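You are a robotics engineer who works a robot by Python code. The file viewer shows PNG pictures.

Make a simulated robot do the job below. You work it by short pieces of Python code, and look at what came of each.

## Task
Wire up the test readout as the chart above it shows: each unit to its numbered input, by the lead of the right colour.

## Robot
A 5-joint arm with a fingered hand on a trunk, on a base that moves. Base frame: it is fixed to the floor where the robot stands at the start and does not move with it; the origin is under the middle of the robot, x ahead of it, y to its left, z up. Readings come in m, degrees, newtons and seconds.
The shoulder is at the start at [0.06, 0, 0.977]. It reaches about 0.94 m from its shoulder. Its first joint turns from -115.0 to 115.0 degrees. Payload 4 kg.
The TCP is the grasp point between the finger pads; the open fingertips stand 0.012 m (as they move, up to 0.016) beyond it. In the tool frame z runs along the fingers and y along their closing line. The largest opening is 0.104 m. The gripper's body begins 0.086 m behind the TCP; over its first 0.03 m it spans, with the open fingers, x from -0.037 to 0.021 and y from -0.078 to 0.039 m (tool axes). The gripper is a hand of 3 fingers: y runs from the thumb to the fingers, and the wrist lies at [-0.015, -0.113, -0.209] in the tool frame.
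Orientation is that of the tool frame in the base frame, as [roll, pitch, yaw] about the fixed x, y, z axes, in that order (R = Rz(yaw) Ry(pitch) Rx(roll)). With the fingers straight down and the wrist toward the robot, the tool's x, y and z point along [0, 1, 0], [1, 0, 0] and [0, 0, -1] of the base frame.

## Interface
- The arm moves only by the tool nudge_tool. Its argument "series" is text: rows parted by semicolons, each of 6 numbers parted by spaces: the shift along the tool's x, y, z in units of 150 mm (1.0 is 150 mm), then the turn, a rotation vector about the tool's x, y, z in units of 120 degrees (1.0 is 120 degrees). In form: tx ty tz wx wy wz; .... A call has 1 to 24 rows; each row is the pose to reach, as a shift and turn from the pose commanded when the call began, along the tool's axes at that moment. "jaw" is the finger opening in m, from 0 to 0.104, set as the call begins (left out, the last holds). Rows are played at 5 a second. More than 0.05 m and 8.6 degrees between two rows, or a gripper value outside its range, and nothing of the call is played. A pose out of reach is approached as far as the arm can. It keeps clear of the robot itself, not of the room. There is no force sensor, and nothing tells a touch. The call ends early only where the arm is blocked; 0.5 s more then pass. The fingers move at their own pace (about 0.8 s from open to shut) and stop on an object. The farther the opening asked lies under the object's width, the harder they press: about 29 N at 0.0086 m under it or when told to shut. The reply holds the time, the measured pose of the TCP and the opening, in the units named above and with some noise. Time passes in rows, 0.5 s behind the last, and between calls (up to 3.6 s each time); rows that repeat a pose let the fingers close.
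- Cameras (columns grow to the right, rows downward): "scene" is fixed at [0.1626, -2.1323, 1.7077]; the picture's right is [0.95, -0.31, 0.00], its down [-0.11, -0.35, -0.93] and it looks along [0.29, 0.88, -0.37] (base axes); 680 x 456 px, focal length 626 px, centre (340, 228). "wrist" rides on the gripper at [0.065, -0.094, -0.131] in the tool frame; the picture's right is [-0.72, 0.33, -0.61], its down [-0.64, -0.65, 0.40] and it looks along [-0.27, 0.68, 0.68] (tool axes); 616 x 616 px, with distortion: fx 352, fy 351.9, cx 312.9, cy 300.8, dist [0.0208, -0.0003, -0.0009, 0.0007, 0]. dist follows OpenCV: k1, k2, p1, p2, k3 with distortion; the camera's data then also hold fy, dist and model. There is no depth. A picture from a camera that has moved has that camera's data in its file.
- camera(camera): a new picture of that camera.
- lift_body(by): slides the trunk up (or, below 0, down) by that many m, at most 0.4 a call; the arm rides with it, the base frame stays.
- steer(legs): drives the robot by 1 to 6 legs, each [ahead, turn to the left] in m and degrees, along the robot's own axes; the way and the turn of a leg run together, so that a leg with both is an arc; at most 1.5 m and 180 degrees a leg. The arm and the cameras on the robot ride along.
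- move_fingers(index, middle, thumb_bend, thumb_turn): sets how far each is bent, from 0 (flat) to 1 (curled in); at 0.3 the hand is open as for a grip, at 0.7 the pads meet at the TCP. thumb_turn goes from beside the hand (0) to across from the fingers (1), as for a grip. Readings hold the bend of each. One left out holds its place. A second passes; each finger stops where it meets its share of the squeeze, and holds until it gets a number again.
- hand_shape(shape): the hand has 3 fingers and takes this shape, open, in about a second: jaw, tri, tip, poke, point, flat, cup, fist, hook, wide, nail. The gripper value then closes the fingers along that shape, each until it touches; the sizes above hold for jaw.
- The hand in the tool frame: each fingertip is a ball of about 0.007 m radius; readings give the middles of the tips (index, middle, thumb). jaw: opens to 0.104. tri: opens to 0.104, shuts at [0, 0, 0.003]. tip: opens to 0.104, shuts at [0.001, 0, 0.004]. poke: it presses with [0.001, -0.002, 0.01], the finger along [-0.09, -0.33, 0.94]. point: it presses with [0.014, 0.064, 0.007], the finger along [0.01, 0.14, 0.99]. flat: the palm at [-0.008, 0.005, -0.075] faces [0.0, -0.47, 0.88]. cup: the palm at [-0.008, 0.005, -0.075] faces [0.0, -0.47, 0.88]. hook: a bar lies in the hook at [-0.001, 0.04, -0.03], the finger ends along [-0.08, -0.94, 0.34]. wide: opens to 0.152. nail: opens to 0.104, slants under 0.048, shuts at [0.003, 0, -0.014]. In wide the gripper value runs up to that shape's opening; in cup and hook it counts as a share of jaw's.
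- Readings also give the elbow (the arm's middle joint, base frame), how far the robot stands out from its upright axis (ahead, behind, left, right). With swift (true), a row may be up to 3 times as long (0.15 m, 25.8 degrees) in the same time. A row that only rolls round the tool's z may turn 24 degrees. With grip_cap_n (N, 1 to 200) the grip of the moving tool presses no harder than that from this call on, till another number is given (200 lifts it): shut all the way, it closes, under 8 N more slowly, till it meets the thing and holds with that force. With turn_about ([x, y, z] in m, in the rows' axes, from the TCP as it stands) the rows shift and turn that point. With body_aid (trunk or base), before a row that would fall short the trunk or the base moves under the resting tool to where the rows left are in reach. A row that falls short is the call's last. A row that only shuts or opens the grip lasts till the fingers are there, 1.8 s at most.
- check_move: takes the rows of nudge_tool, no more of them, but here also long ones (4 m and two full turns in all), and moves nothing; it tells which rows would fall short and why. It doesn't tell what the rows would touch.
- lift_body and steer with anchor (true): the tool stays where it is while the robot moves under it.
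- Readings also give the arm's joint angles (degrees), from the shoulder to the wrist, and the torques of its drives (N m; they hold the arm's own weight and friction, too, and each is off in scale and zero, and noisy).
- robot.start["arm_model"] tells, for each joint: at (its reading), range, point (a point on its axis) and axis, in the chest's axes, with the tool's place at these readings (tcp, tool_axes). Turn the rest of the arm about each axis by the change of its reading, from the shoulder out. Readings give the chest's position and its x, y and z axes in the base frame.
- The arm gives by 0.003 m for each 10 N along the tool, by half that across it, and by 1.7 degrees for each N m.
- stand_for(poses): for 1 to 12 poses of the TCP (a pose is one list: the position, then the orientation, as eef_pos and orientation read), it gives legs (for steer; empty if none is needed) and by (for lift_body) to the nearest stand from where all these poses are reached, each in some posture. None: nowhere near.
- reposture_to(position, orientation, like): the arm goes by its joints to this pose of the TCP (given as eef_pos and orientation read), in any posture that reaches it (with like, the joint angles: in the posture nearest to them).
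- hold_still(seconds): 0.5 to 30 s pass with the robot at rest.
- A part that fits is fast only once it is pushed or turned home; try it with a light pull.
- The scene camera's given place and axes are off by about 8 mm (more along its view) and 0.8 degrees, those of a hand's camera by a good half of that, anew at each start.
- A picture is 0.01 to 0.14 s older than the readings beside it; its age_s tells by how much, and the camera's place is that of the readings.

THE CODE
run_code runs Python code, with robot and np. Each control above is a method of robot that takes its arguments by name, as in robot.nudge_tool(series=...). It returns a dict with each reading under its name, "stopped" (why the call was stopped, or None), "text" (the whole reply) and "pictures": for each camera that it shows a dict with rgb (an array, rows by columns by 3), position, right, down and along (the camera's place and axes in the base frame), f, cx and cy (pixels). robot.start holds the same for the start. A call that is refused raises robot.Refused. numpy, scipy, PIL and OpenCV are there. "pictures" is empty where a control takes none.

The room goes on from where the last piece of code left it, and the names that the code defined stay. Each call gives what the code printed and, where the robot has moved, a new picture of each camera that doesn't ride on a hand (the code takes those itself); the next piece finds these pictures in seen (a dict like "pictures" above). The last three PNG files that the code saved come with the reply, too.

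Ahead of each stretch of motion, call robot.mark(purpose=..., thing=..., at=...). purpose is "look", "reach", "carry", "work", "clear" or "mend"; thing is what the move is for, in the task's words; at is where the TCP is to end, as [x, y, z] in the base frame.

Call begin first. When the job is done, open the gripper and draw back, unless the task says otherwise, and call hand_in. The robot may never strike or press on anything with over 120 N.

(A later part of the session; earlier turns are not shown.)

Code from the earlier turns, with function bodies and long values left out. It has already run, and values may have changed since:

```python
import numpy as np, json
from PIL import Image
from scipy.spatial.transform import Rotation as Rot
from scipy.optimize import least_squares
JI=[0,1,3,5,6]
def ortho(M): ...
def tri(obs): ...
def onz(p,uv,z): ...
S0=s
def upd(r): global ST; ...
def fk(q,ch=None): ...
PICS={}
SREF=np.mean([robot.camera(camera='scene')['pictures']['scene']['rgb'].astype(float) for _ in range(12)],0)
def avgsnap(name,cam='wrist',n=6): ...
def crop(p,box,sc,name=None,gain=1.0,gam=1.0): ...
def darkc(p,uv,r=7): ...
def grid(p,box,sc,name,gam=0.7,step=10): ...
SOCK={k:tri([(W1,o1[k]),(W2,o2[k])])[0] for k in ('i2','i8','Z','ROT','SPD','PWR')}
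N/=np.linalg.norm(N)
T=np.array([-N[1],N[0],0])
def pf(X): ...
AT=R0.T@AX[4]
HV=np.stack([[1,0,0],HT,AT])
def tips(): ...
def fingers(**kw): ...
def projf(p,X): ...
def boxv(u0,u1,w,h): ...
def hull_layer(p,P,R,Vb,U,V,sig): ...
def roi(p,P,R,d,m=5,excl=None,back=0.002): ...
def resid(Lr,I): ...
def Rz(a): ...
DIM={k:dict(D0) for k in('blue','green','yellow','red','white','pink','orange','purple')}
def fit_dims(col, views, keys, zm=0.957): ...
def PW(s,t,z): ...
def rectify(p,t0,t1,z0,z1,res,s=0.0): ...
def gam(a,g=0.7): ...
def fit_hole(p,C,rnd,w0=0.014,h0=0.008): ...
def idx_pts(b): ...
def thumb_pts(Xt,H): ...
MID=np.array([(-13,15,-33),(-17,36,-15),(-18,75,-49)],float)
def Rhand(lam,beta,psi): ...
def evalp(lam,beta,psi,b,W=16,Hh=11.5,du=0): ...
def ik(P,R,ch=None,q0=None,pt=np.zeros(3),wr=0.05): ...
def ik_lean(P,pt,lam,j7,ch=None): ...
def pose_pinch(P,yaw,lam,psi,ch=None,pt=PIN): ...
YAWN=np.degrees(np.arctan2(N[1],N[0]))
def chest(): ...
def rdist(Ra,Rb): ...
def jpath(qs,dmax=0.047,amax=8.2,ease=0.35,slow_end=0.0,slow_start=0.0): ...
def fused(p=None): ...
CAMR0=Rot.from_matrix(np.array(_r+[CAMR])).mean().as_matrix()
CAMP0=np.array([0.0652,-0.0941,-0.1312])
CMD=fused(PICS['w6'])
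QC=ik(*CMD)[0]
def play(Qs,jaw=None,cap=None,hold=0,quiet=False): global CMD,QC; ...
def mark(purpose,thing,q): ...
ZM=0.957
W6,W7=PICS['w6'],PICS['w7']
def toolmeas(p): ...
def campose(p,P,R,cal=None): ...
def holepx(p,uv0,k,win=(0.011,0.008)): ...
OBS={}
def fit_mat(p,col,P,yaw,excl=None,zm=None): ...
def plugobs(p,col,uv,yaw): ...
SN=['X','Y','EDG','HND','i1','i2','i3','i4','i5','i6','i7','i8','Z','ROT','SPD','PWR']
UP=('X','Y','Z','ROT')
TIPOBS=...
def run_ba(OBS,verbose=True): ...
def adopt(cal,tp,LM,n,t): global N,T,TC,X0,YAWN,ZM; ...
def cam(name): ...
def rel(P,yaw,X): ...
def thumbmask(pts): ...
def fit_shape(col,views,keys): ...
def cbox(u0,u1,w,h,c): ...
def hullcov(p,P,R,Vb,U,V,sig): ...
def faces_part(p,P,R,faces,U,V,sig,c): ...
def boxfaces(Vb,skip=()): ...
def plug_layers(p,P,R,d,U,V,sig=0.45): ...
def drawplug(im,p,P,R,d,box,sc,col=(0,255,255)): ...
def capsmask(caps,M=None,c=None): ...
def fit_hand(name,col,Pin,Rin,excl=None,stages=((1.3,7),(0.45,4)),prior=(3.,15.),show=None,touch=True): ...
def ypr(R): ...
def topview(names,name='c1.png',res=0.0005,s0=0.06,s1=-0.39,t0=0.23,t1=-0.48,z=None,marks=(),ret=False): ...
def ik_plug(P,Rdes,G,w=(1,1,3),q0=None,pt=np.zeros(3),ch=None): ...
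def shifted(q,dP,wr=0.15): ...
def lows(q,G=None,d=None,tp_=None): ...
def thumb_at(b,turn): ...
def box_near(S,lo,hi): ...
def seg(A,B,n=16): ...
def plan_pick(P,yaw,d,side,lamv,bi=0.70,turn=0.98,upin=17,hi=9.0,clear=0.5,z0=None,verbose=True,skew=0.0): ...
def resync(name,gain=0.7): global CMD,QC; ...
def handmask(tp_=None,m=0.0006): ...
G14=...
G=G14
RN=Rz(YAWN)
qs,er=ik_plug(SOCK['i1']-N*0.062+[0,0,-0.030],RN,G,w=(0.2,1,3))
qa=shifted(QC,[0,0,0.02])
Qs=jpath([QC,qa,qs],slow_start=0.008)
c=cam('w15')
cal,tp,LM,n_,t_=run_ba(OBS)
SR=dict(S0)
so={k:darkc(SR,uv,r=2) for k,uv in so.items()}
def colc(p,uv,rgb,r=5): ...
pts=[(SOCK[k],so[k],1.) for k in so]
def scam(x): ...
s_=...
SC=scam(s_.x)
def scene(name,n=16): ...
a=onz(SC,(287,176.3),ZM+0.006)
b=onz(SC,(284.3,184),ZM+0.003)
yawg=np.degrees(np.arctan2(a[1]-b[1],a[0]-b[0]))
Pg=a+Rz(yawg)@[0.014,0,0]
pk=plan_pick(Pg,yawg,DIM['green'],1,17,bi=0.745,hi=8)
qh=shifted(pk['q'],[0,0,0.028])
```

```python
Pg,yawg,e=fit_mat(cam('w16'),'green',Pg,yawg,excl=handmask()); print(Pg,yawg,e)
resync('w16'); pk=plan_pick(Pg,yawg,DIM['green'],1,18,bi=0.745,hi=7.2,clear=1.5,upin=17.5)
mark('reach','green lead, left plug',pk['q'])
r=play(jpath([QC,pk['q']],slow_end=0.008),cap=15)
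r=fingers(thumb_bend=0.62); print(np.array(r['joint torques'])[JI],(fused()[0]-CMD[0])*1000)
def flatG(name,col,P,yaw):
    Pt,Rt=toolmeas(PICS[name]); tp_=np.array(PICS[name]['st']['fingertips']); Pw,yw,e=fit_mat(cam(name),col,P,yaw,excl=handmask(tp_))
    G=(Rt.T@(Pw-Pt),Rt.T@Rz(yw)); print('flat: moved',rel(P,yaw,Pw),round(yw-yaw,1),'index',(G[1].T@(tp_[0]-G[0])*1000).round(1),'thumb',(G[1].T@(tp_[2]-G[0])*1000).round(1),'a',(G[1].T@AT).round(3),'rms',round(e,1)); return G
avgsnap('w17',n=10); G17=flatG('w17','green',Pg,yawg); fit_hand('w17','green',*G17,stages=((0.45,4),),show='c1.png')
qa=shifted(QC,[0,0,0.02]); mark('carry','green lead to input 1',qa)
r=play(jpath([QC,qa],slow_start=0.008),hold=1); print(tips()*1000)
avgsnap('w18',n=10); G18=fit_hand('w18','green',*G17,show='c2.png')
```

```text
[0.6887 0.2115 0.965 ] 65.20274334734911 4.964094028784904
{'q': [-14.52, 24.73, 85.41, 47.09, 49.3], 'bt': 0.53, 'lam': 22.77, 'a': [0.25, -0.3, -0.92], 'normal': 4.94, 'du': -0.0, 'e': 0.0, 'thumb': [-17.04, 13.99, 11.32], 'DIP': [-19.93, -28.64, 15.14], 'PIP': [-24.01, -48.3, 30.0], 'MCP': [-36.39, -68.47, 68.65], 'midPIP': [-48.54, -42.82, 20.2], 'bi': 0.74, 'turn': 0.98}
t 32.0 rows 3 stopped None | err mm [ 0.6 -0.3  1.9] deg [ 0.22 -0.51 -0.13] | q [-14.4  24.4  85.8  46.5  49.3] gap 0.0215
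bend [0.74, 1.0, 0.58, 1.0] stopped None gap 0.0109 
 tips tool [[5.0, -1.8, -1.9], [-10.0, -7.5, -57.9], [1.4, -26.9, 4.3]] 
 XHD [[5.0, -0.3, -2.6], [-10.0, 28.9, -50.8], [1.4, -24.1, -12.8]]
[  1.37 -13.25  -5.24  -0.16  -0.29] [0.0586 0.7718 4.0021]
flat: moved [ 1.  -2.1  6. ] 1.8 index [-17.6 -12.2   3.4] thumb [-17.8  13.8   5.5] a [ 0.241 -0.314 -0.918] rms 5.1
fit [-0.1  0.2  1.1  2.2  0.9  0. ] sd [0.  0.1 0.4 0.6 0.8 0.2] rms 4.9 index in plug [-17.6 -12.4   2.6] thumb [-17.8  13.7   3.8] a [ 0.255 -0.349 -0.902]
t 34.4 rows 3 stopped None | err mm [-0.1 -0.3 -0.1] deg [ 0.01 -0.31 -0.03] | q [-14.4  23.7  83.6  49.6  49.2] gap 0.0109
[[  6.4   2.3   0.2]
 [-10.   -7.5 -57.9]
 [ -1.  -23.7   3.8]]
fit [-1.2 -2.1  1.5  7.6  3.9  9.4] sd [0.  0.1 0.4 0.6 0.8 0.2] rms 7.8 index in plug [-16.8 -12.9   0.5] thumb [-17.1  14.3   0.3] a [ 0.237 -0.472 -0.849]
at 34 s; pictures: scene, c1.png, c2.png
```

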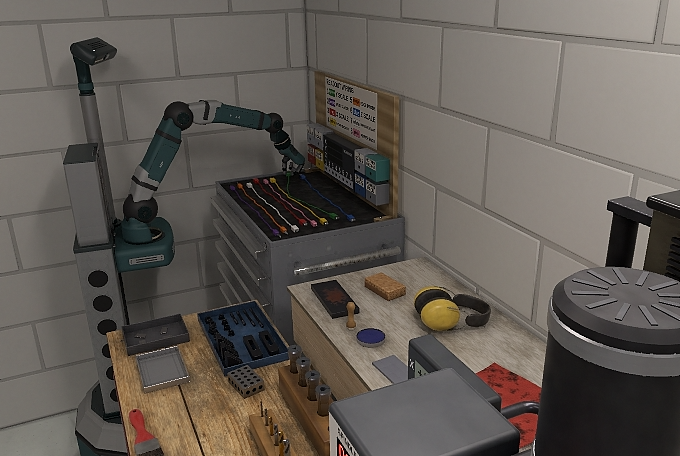

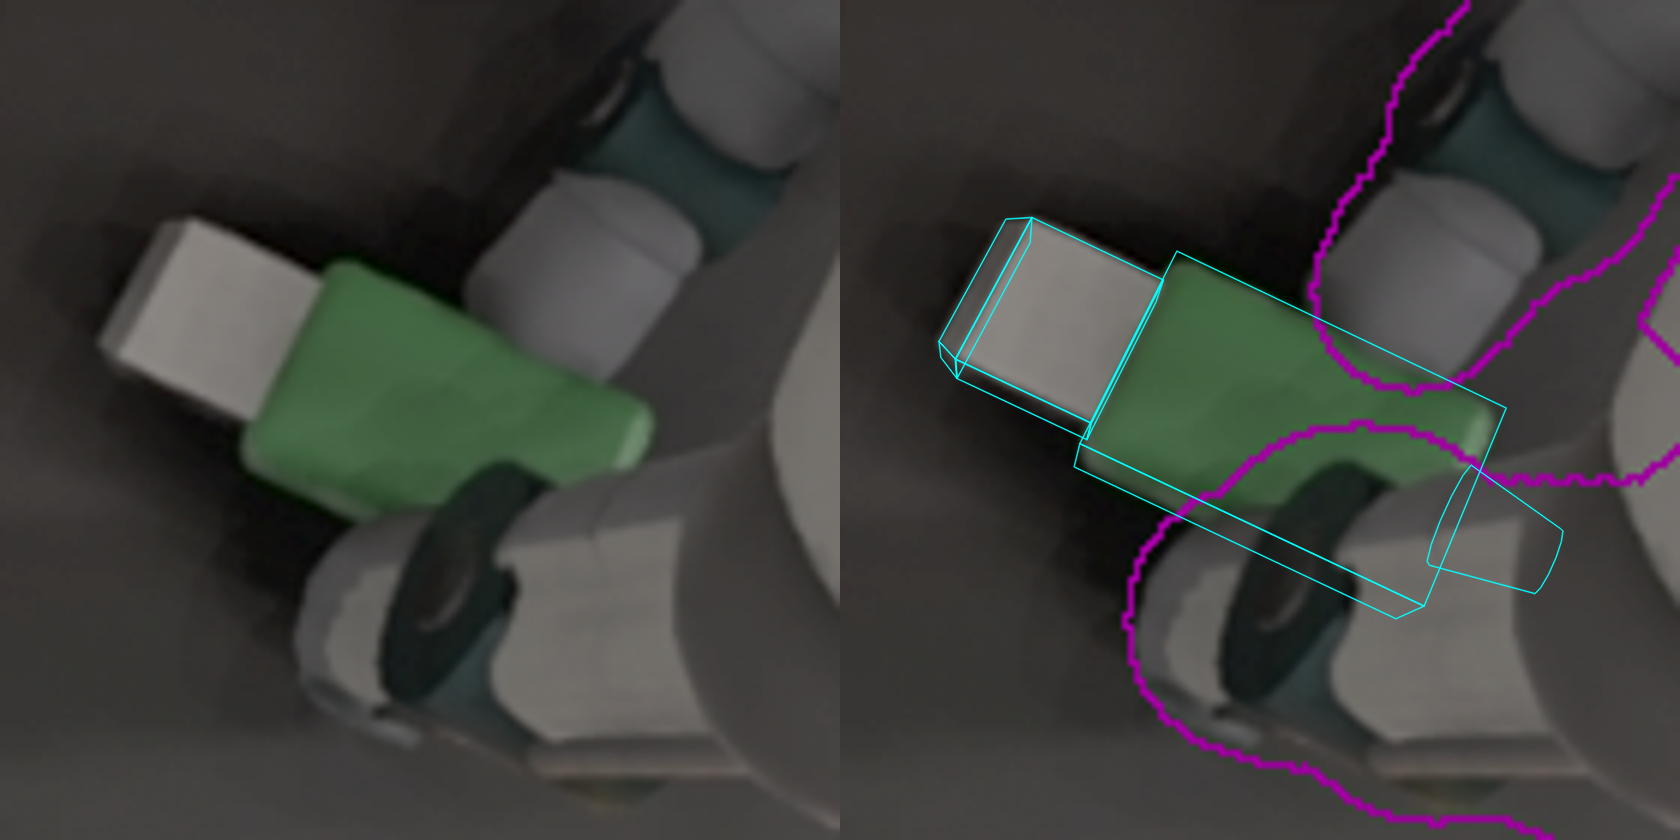

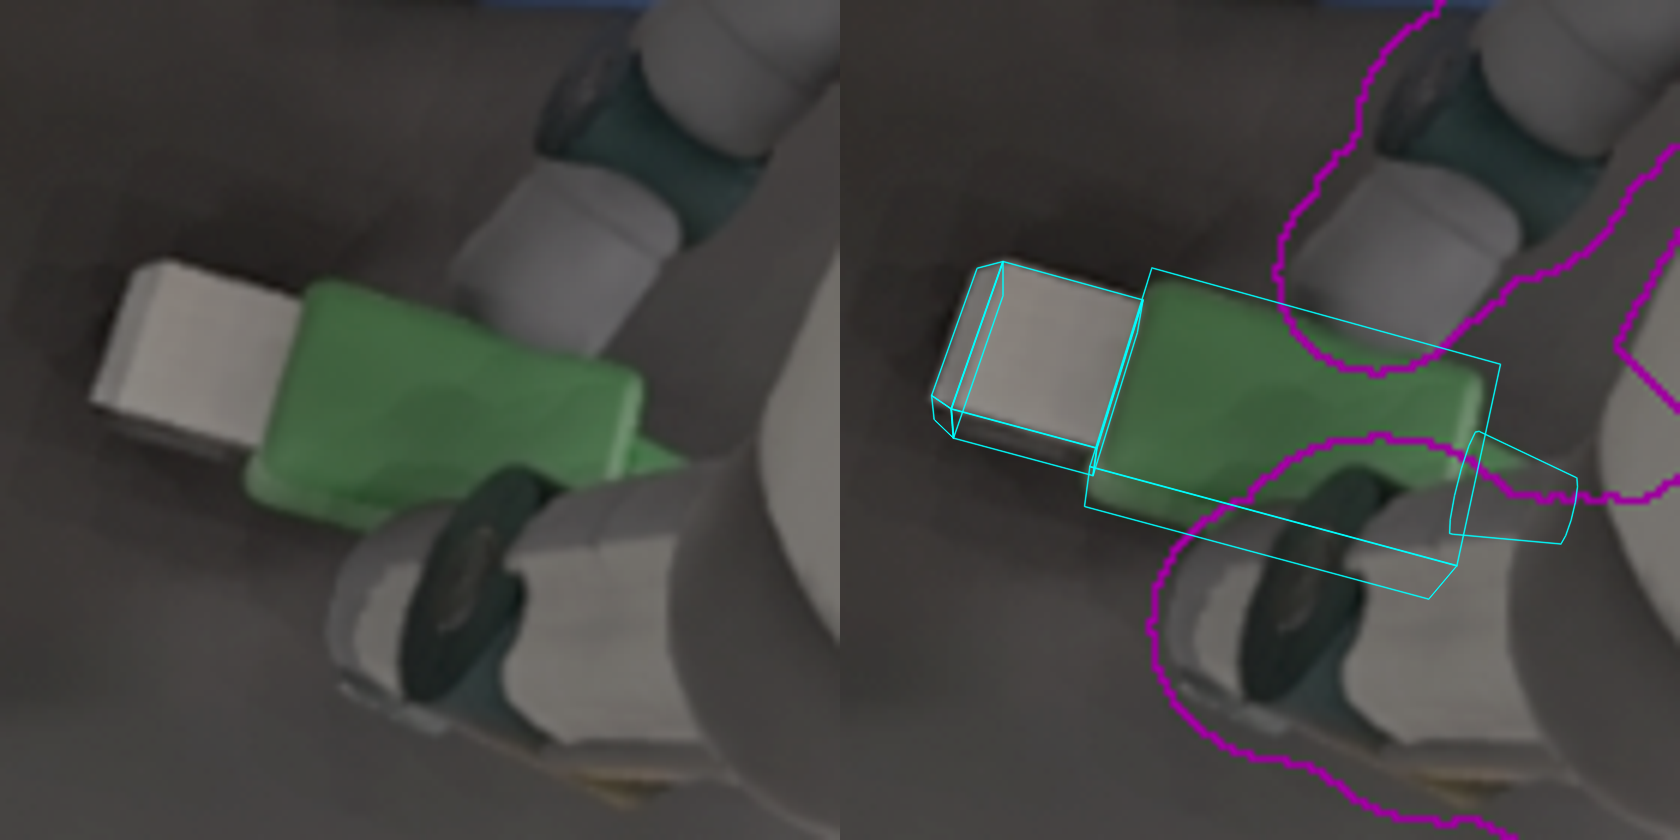

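```python
mark('work','green lead (roll the plug level in the fingers)',QC)
r=fingers(index=0.775)
avgsnap('w19',n=10); G19=fit_hand('w19','green',*G18,show='c1.png')
```

```text
bend [0.73, 1.0, 0.59, 1.0] stopped None gap 0.0108 
 tips tool [[6.1, 1.4, -1.1], [-10.0, -7.5, -57.9], [3.3, -24.1, 3.2]] 
 XHD [[6.1, 1.8, -0.0], [-10.0, 28.9, -50.8], [3.3, -21.2, -11.9]]
fit [ 1.3  0.1  0.3 -1.5 -2.6 -6. ] sd [0.1 0.2 0.5 0.7 0.9 0.3] rms 7.2 index in plug [-17.4 -12.9   1.4] thumb [-16.   13.    2.8] a [ 0.245 -0.424 -0.872]
at 35 s; pictures: scene, c1.png
```

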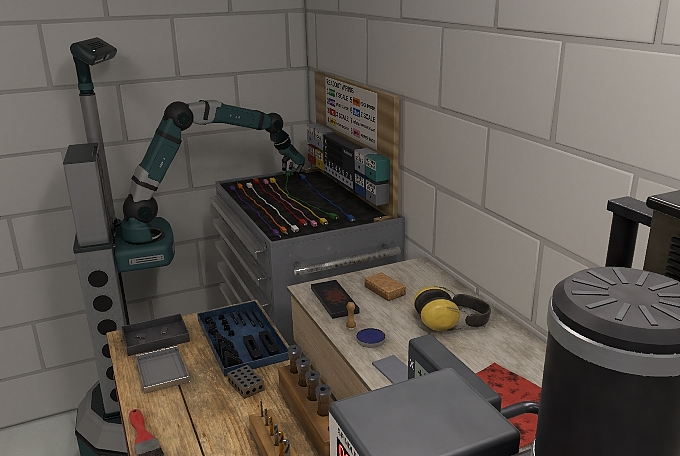

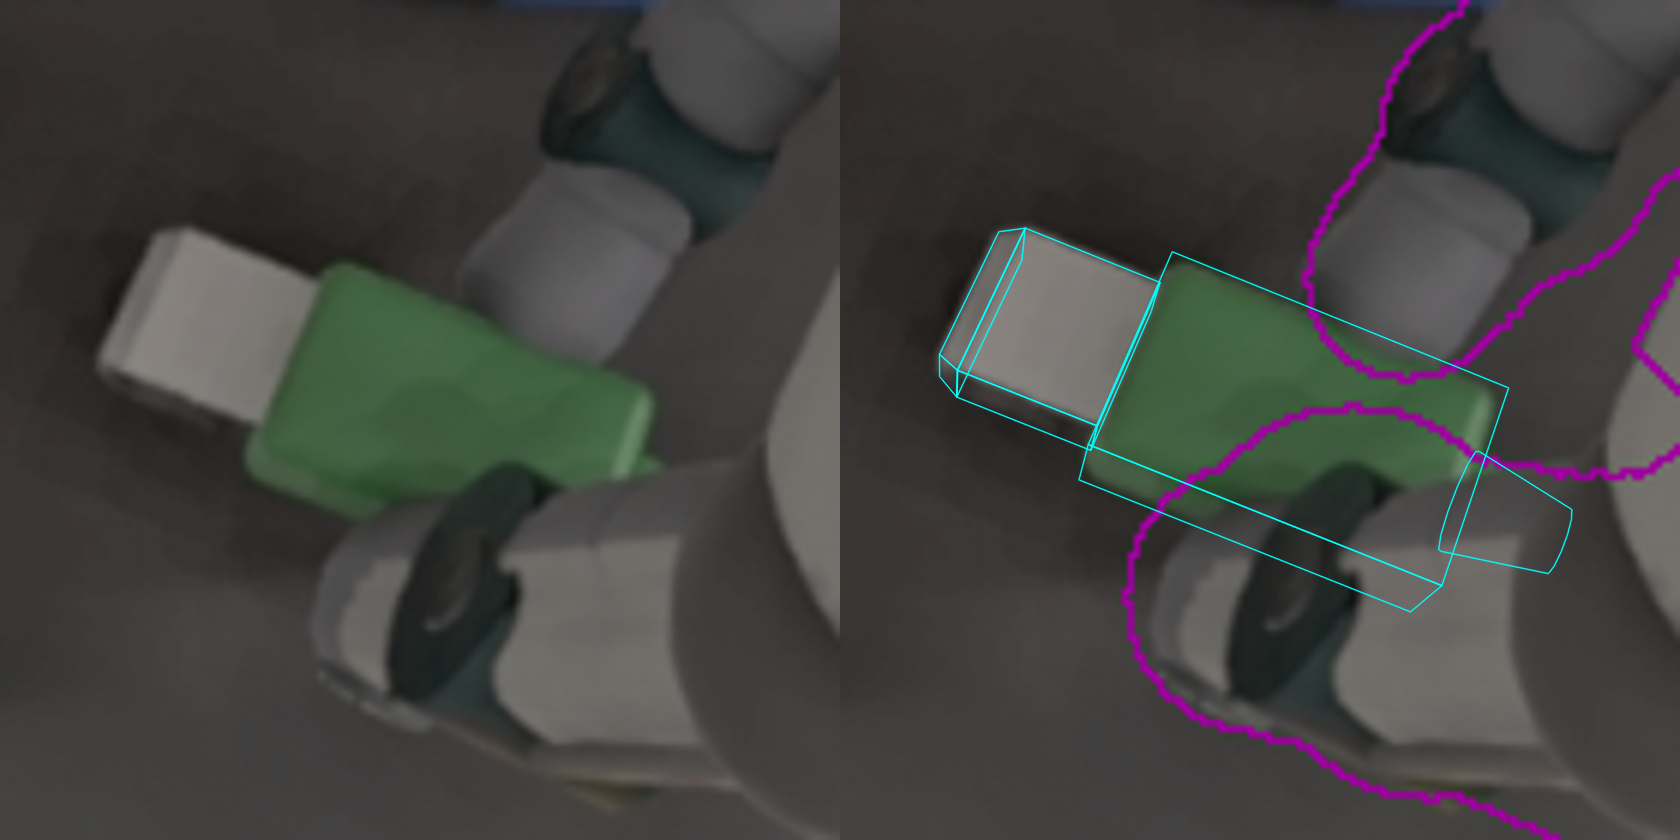

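```python
r=fingers(thumb_bend=0.57,index=0.775)
avgsnap('w20',n=10); G20=fit_hand('w20','green',*G19,show='c1.png')
```

```text
bend [0.77, 1.0, 0.54, 1.0] stopped None gap 0.0128 
 tips tool [[5.3, -7.2, -5.9], [-10.0, -7.5, -57.9], [-4.6, -32.9, 3.8]] 
 XHD [[5.3, -2.2, -9.0], [-10.0, 28.9, -50.8], [-4.6, -28.6, -16.8]]
fit [-3.6  4.   7.1 43.5  8.5  2.8] sd [0.1 0.1 0.3 0.5 0.7 0.5] rms 7.5 index in plug [-16.5  -6.5   6.3] thumb [-16.1  10.  -17.8] a [ 0.302 -0.905 -0.298]
at 37 s; pictures: scene, c1.png
```

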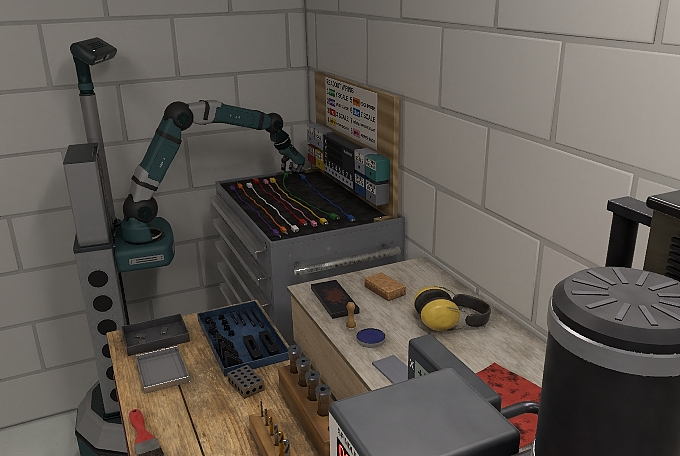

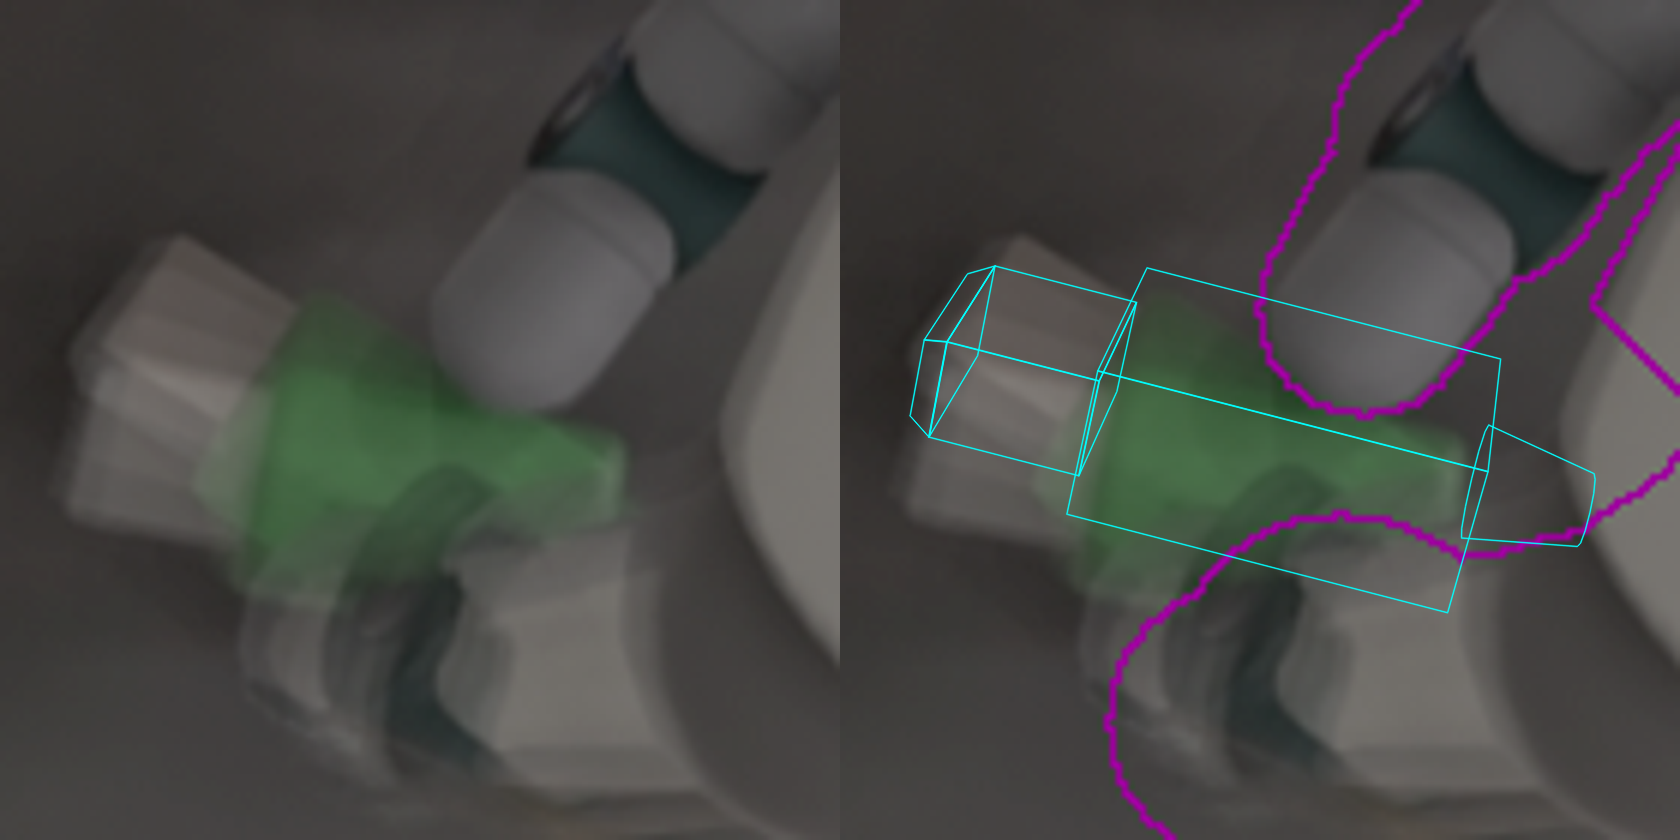

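```python
fr=[robot.camera(camera='wrist') for _ in range(8)]
print([(f['pictures']['wrist']['age_s'],f.get('taken'),f['text']) for f in fr])
ims=[np.array(crop(f['pictures']['wrist'],(210,320,360,470),3,gam=0.65)) for f in fr]
Image.fromarray(np.vstack([np.hstack(ims[:4]),np.hstack(ims[4:])])).save('c1.png')
print(robot.check_move(series='0 0 0 0 0 0')['text'])
```

```text
[(0.046, '', 'taken'), (0.046, '', 'taken'), (0.046, '', 'taken'), (0.046, '', 'taken'), (0.046, '', 'taken'), (0.046, '', 'taken'), (0.046, '', 'taken'), (0.046, '', 'taken')]
every row is in reach
fingertips at the last pose, as now bent (base frame): [[0.692, 0.188, 0.988], [0.692, 0.155, 1.032], [0.67, 0.2, 0.988]]
at 37 s; pictures: scene, c1.png
```

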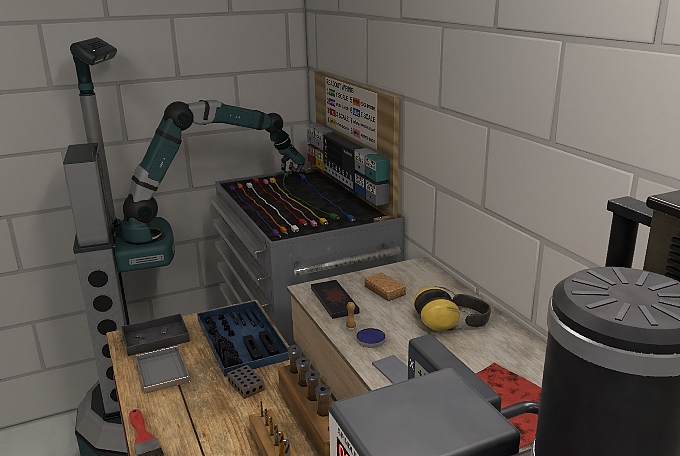

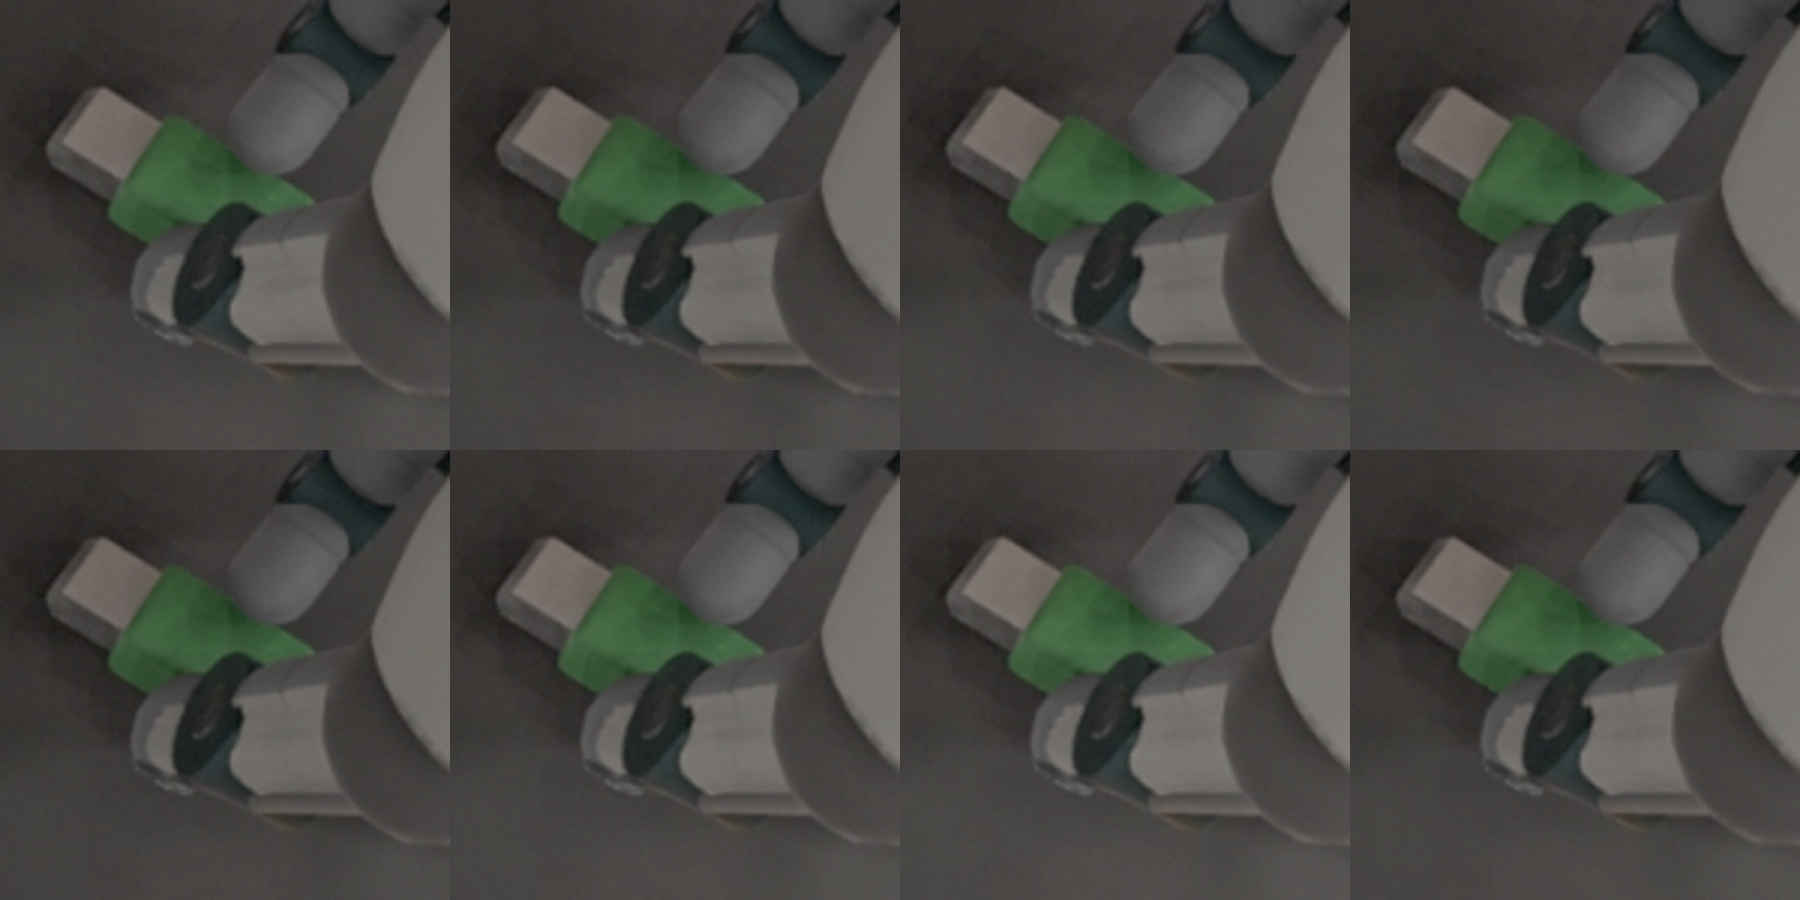

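```python
r=upd(robot.hold_still(seconds=0.5)); print(r['bend'],tips()@HV.T*1000,r['finger_gap'])
avgsnap('w21',n=10)
for dr in (0,15):
    G21=fit_hand('w21','green',G19[0]+G19[1]@[0.001,0.003,-0.006],G19[1]@Rz(-8)@Rot.from_euler('x',dr,degrees=True).as_matrix(),show='c1.png')
Pt,Rt=toolmeas(PICS['w21']); print(Pt+Rt@G21[0],ypr(Rt@G21[1]),lows(QC,G21,DIM['green']))
```

```text
[0.76, 1.0, 0.55, 0.99] [[  3.5     -0.3845  -6.801 ]
 [-10.      28.8555 -50.7543]
 [  2.3    -24.7482 -14.0164]] 0.0098
fit [-3.2 -0.3  0.6 15.  -0.7 -1.9] sd [0.1 0.2 0.9 0.7 1.1 0.5] rms 4.8 index in plug [-16.4 -10.2  14.2] thumb [-16.4  13.6   5.1] a [ 0.308 -0.589 -0.748]
fit [-3.2 -0.1  0.7  0.  -1.  -1.8] sd [0.1 0.5 0.8 0.7 1.  0.6] rms 4.8 index in plug [-16.4 -10.2  14.2] thumb [-16.4  13.6   5.1] a [ 0.308 -0.589 -0.747]
[0.6883 0.2092 0.978 ] [60.4  2.3 21. ] {'tip': 22.5, 'DIP': 30.5, 'thumb': 21.3, 'midPIP': 31.2, 'plug': 11.2}
at 38 s; pictures: scene, c1.png
```

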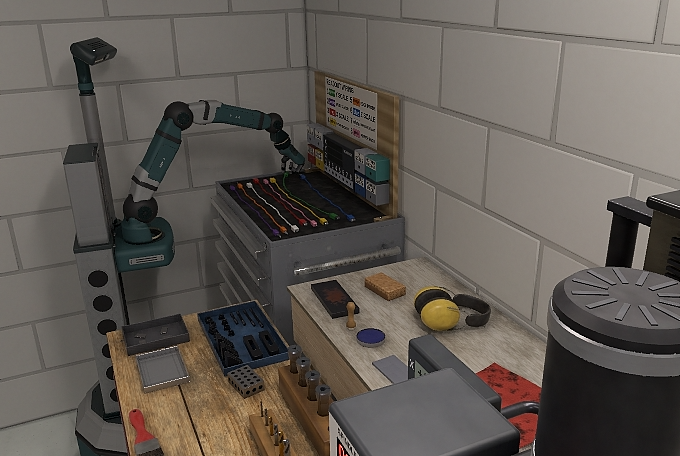

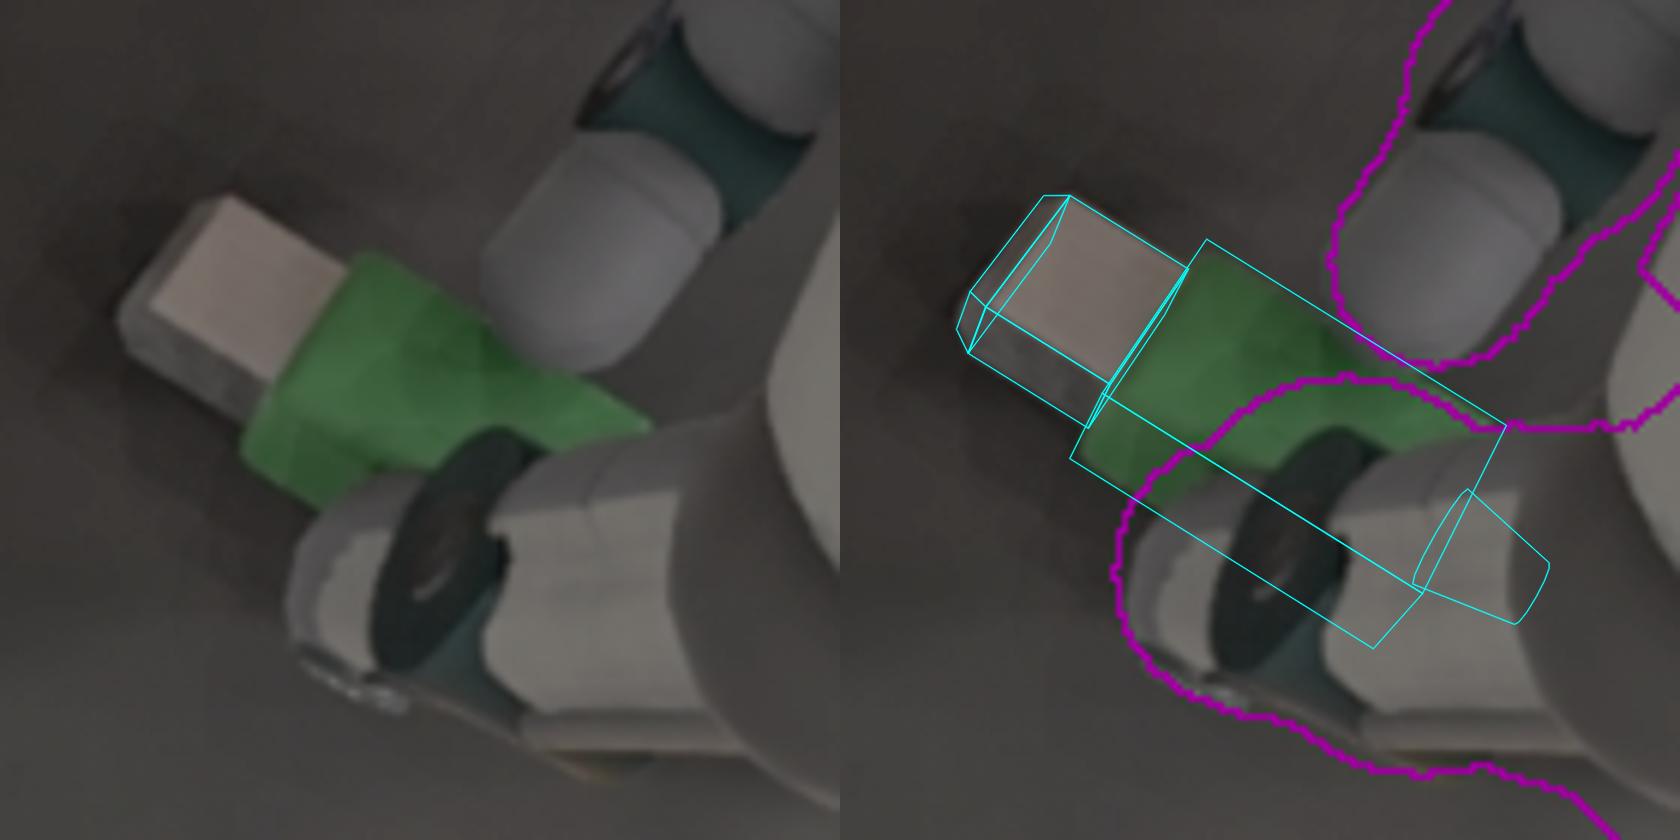

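```python
import inspect
_ba_src=None
def run_ba(OBS,verbose=True,zplug=970.1):
    vs=list(OBS); pn=sorted({k for v in vs for k in OBS[v] if k not in SN}); TM={v:toolmeas(PICS[v]) for v in vs}
    t0=pf(np.array([SOCK[k] for k in SN]))[:,1]; P0s=[]
    for k in pn:
        v=[v for v in vs if k in OBS[v]][0]; P0s.append(onz(campose(PICS[v],*TM[v]),OBS[v][k],ZM+0.010)[:2])
    x0=np.concatenate([np.zeros(6),np.zeros(6*len(vs)),[0,0,1030,1110,0],t0*1000,[ZM*1000+10],np.ravel(P0s)*1000]); a=6+6*len(vs)
    Xc=PW(0,-0.135,0)
    def un(x):
        cal=dict(P=CAMP0+x[:3]/1000,R=CAMR0@Rot.from_rotvec(x[3:6],degrees=True).as_matrix())
        tp={v:(TM[v][0]+x[6+6*i:9+6*i]/1000,Rot.from_rotvec(x[9+6*i:12+6*i],degrees=True).as_matrix()@TM[v][1]) for i,v in enumerate(vs)}
        n=Rz(x[a+1])@N; t=Rz(x[a+1])@T; L={}
        for i,k in enumerate(SN): L[k]=Xc+n*(x[a]+(x[a+4] if k[0]=='i' else 0))/1000+t*(x[a+5+i]/1000+0.135)+np.array([0,0,x[a+3 if k in UP else a+2]/1000])
        for i,k in enumerate(pn): L[k]=np.array([x[a+22+2*i],x[a+23+2*i],x[a+21]])/1000
        return cal,tp,L,n,t
    def f(x,split=False):
        cal,tp,L,n,t=un(x); out={}
        for v in vs:
            ks=list(OBS[v]); c=campose(PICS[v],*tp[v],cal); out[v]=((projf(c,np.array([L[k] for k in ks]))-np.array([OBS[v][k] for k in ks]))/np.array([0.2 if k in SN else 0.35 for k in ks])[:,None]).ravel()
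        c=campose(W7,np.zeros(3),np.eye(3),cal); out['tips']=np.concatenate([(projf(c,X)[0]-uv)/s_ for X,uv,s_ in TIPOBS])
        out['pri']=np.concatenate([x[:3]/4,x[3:6]/0.4,x[6:a]/np.tile([0.5,.5,.5,.08,.08,.08],len(vs)),[x[a+4]/0.5,(x[a+21]-zplug)/0.6],np.diff(x[a+9:a+17],2)/0.05])
        return out if split else np.concatenate(list(out.values()))
    s_=least_squares(f,x0,loss='soft_l1',f_scale=2.0); x=s_.x; sd=np.sqrt(np.diag(np.linalg.inv(s_.jac.T@s_.jac)))
    if verbose:
        print('cal',x[:6].round(2),'sd',sd[:6].round(2)); print('plane',x[a:a+5].round(2),sd[a:a+5].round(2),'plug z',x[a+21].round(2)); o=f(x,True)
        print({v:round(float(np.sqrt(np.mean(o[v]**2))),2) for v in vs},'tips',o['tips'].round(1))
    return un(x)
cal,tp,LM,n_,t_=run_ba(OBS); adopt(cal,tp,LM,n_,t_); print(ZM)
qd=shifted(QC,[0,0,-0.0095]); mark('mend','green lead, left plug (lay it down and grip anew)',qd)
r=play(jpath([QC,qd],slow_end=0.005))
r=fingers(thumb_bend=0.45,thumb_turn=0.968,index=0.755)
r=upd(robot.hold_still(seconds=0.5))
crop(avgsnap('w22',n=8),(130,230,400,500),4,'c1.png',gam=0.7); print(tips()@HV.T*1000)
```

```text
cal [-2.72 -1.92 -1.3  -0.3  -0.3  -0.13] sd [0.43 0.64 0.67 0.09 0.08 0.1 ]
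plane [  -0.25   -0.   1029.9  1109.88    0.03] [0.61 0.13 0.79 0.72 0.13] plug z 969.89
{'w1': 0.22, 'w5': 0.42, 'w2': 0.33, 'w6': 0.37, 'w7': 0.41, 'w15': 0.41} tips [ 0.9  0.8 -0.8 -2.3 -0.2 -1.3 -0.3 -0.5]
0.9598856788517514
t 38.5 rows 2 stopped None | err mm [ 0.1 -0.3 -0.3] deg [-0.01 -0.26  0.02] | q [-14.5  24.2  84.6  48.2  49.2] gap 0.0098
bend [0.75, 1.0, 0.48, 0.97] stopped None gap 0.0243 
 tips tool [[4.9, -4.1, -2.8], [-10.0, -7.5, -57.9], [5.1, -43.0, 2.9]] 
 XHD [[4.9, -1.6, -4.7], [-10.0, 28.9, -50.8], [5.1, -36.1, -23.6]]
[[  5.5     -1.0488  -4.9225]
 [-10.      28.8555 -50.7543]
 [  4.9    -33.6085 -22.6966]]
at 40 s; pictures: scene, c1.png
```

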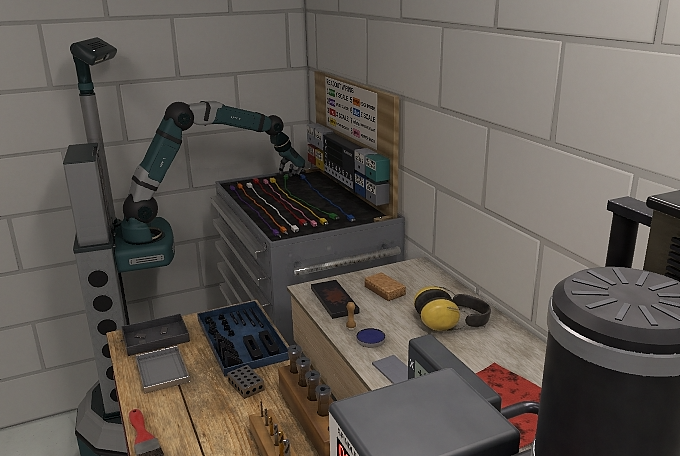

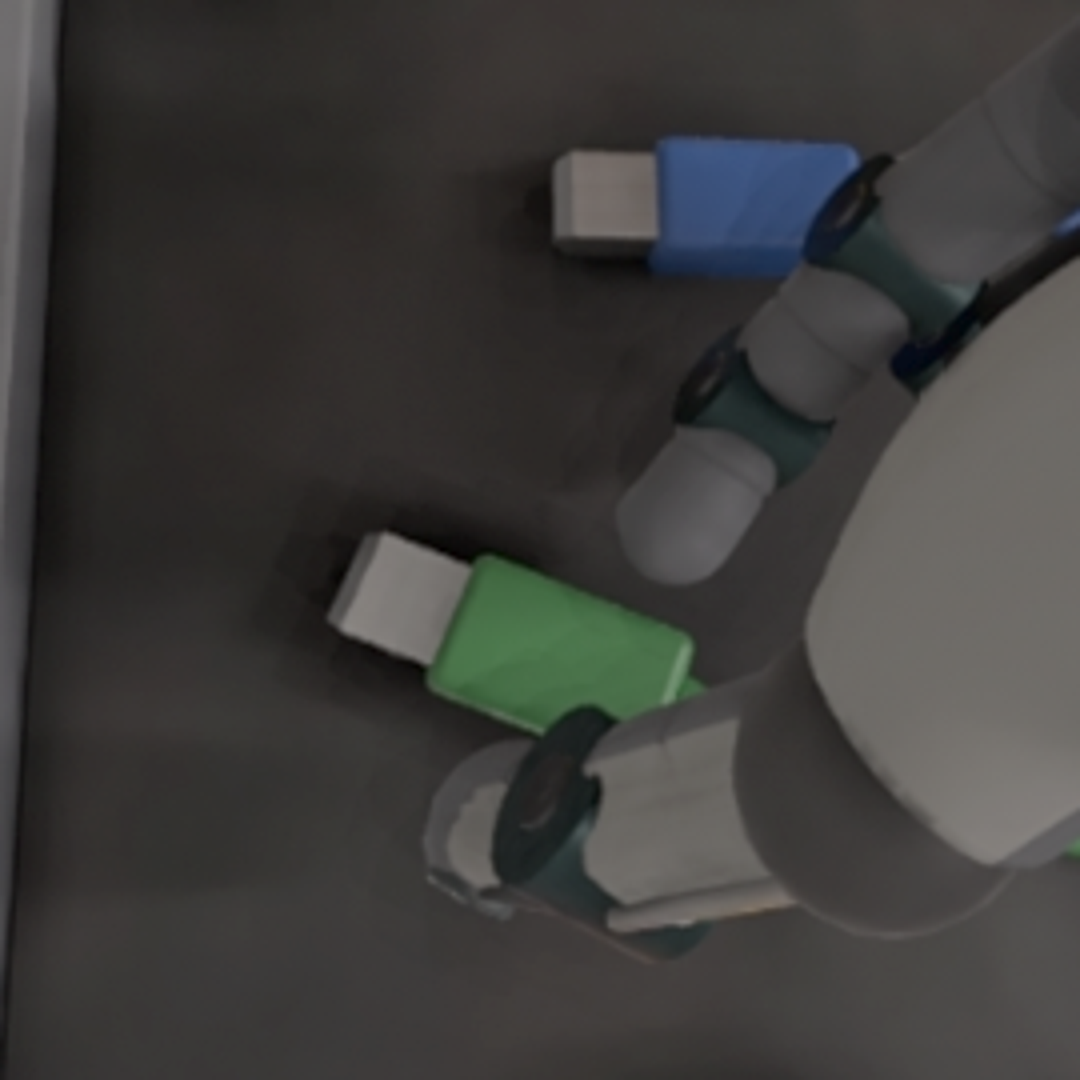

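```python
print('chart BL',pf(tri([(cam('w2'),(302,266)),(cam('w6'),(287,291)),(SC,(326.5,125))])[0]),'chart TL',pf(tri([(cam('w2'),(399,156)),(cam('w6'),(389.5,172)),(SC,(325.3,76))])[0]),'chart BR',pf(tri([(cam('w1'),(284,230)),(SC,(377,149.5))])[0]))
IDX={0.70:[(6,3.2,7.4),(7.5,17,-2),(10,39,-14)],0.745:[(5.2,-0.8,-3.2),(7,15.5,-7),(10,39,-16)],0.755:[(5.2,-1.3,-5.3),(6.8,15,-8),(9.8,38.5,-16.3)],0.775:[(5,-1.7,-10.5),(6.5,14.5,-10.5),(9.5,38,-17)],0.80:[(5,-1,-17),(6.5,14.5,-13),(9.5,37.5,-17.5)]}
def thumb_at(b,turn): return thumb_pts((1-turn)*150,-34.0+100*(b-0.45))
Pg,yawg,e=fit_mat(cam('w22'),'green',Pg+[-0.003,0.003,0],yawg+5,excl=handmask()); print(Pg,yawg,e)
for lv in (2,5,8): pk=plan_pick(Pg,yawg,DIM['green'],1,lv,bi=0.775,turn=0.968,hi=8.2,clear=1.0,upin=18)
```

```text
chart BL [0.0502 0.0657 1.1682] chart TL [0.0493 0.0664 1.3531] chart BR [ 0.0498 -0.3548  1.1686]
[0.683  0.2149 0.9659] 70.52322363419951 5.859483846214361
{'q': [-15.21, 41.65, 56.35, 79.58, 35.47], 'bt': 0.5, 'lam': 2.42, 'a': [0.02, -0.03, -1.0], 'normal': 22.0, 'du': 0.0, 'e': 0.0, 'thumb': [-18.0, 13.69, 14.68], 'DIP': [-16.73, -29.86, 8.8], 'PIP': [-14.21, -53.15, 16.18], 'MCP': [-12.94, -84.05, 49.32], 'midPIP': [-40.63, -50.88, 13.46], 'bi': 0.78, 'turn': 0.97}
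{'q': [-15.19, 38.24, 62.1, 73.59, 36.2], 'bt': 0.5, 'lam': 6.06, 'a': [0.06, -0.09, -0.99], 'normal': 22.23, 'du': 0.0, 'e': 0.0, 'thumb': [-17.85, 14.31, 13.46], 'DIP': [-16.98, -29.82, 9.68], 'PIP': [-15.07, -52.73, 18.33], 'MCP': [-15.44, -81.88, 53.04], 'midPIP': [-41.33, -50.27, 14.52], 'bi': 0.78, 'turn': 0.97}
{'q': [-15.16, 35.14, 67.39, 67.78, 37.06], 'bt': 0.5, 'lam': 9.69, 'a': [0.1, -0.14, -0.99], 'normal': 22.04, 'du': -0.0, 'e': 0.0, 'thumb': [-17.6, 14.54, 12.05], 'DIP': [-17.3, -29.74, 10.53], 'PIP': [-16.08, -52.2, 20.4], 'MCP': [-18.22, -79.53, 56.49], 'midPIP': [-42.14, -49.57, 15.47], 'bi': 0.78, 'turn': 0.97}
at 40 s; pictures: none, as the robot has not moved
```

```python
MAT={}
MAT['blueL']=fit_mat(cam('w11'),'blue',LM['Lblue']+Rz(95)@[0.008,0,0],95,excl=handmask(np.array(PICS['w11']['st']['fingertips'])))[:2]
MAT['yellowL']=fit_mat(cam('w9'),'yellow',LM['Lyellow']+Rz(96)@[0.008,0.002,0],97,excl=handmask(np.array(PICS['w9']['st']['fingertips'])))[:2]
print({k:(pf(v[0]),v[1]) for k,v in MAT.items()})
def hand_caps(bi,bt,turn):
    I=idx_pts(bi); Tp=thumb_at(bt,turn)
    return [('idx1',I[0],I[1],7.2),('idx2',I[1],I[2],8.3),('idx3',I[2],I[3],9.5),('th1',Tp[0],Tp[1],8.8),('th2',Tp[1],Tp[2],9.8),('th3',Tp[2],Tp[3],15),('mid2',MID[0],MID[1],9),('mid3',MID[1],MID[2],9.8),
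            ('palmI',np.array([10,70,-52.]),np.array([3,35,-115.]),14),('palmM',np.array([-18,75,-52.]),np.array([-22,38,-115.]),15),('flange',np.array([-15,35,-140.]),np.array([-15,35,-200.]),33),('wrist',np.array([-15,35,-235.]),np.array([-15,35,-236.]),46),('cam',np.array([62,4,-172.]),np.array([64,4,-180.]),14),('stalk',np.array([15,25,-155.]),np.array([55,8,-168.]),6)]
def clearance(q,bi,bt,turn,skip=(),plugged=(),thr=6):
    P,R=fk(q); out=[]; boxes=[]
    for k,(Pp,y) in MAT.items():
        if k in skip: continue
        d=DIM[k[:-1]]; boxes+=[(k,Pp,Rz(y),[-d['L'],-d['W']/2,-d['H']/2],[0,d['W']/2,d['H']/2]),(k+'.nose',Pp,Rz(y),[0,-d['Wn']/2,-d['Hn']/2],[d['Ln'],d['Wn']/2,d['Hn']/2]),(k+'.boot',Pp,Rz(y),[-d['L']-0.009,-0.004,-0.004],[-d['L'],0.004,0.004])]
    RN=Rz(YAWN); c=(SOCK['X']+SOCK['ROT'])/2; c[2]=0
    boxes+=[('units',c,RN,[0,-0.30,1.009],[0.05,0.30,1.158]),('board',c,RN,[0.05,-0.33,0.9],[0.07,0.33,1.375]),('mat',c,RN,[-0.4,-0.4,0.9],[0.1,0.4,ZM]),('rimF',c,RN,[-0.378,-0.35,0.9],[-0.364,0.35,ZM+0.018]),('rimL',c,RN,[-0.38,0.328,0.9],[0.1,0.342,ZM+0.018]),('rimR',c,RN,[-0.38,-0.342,0.9],[0.1,-0.328,ZM+0.018])]
    for k in plugged: boxes.append(('in '+k,SOCK[k],RN,[-0.028,-0.008,-0.0065],[0,0.008,0.0065])); boxes.append(('boot '+k,SOCK[k],RN,[-0.045,-0.004,-0.005],[-0.028,0.004,0.004]))
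    for nm,A,B,r in hand_caps(bi,bt,turn):
        S=P+(seg(A,B,12)@HV/1000)@R.T
        for k,O,Rb,lo,hi in boxes:
            dd=box_near((S-O)@Rb,lo,hi)[0]*1000-r
            if dd<thr: out.append((round(float(dd),1),nm,k))
    return sorted(out)
for lv in (5,7): pk=plan_pick(Pg,yawg,DIM['green'],1,lv,bi=0.775,turn=0.968,hi=8.2,clear=1.0,upin=18,verbose=False); print(clearance(pk['q'],0.775,0.45,0.968))
```

```text
{'blueL': (array([-0.048 ,  0.1118,  0.9659]), np.float64(93.84520496109515)), 'yellowL': (array([-0.1658,  0.1243,  0.9659]), np.float64(97.46699978543843))}
[(-2.9, 'idx3', 'blueL'), (-1.7, 'idx2', 'blueL'), (1.0, 'idx1', 'mat'), (1.4, 'idx2', 'mat'), (3.4, 'idx3', 'blueL.nose'), (4.4, 'idx2', 'blueL.nose'), (4.4, 'mid3', 'blueL'), (4.7, 'mid3', 'mat'), (5.5, 'mid2', 'mat')]
[(-1.4, 'idx3', 'blueL'), (-0.2, 'idx2', 'blueL'), (1.0, 'idx1', 'mat'), (2.0, 'idx2', 'mat'), (4.6, 'idx3', 'blueL.nose'), (5.4, 'mid3', 'blueL'), (5.4, 'mid3', 'mat'), (5.6, 'idx2', 'blueL.nose')]
at 40 s; pictures: none, as the robot has not moved
```

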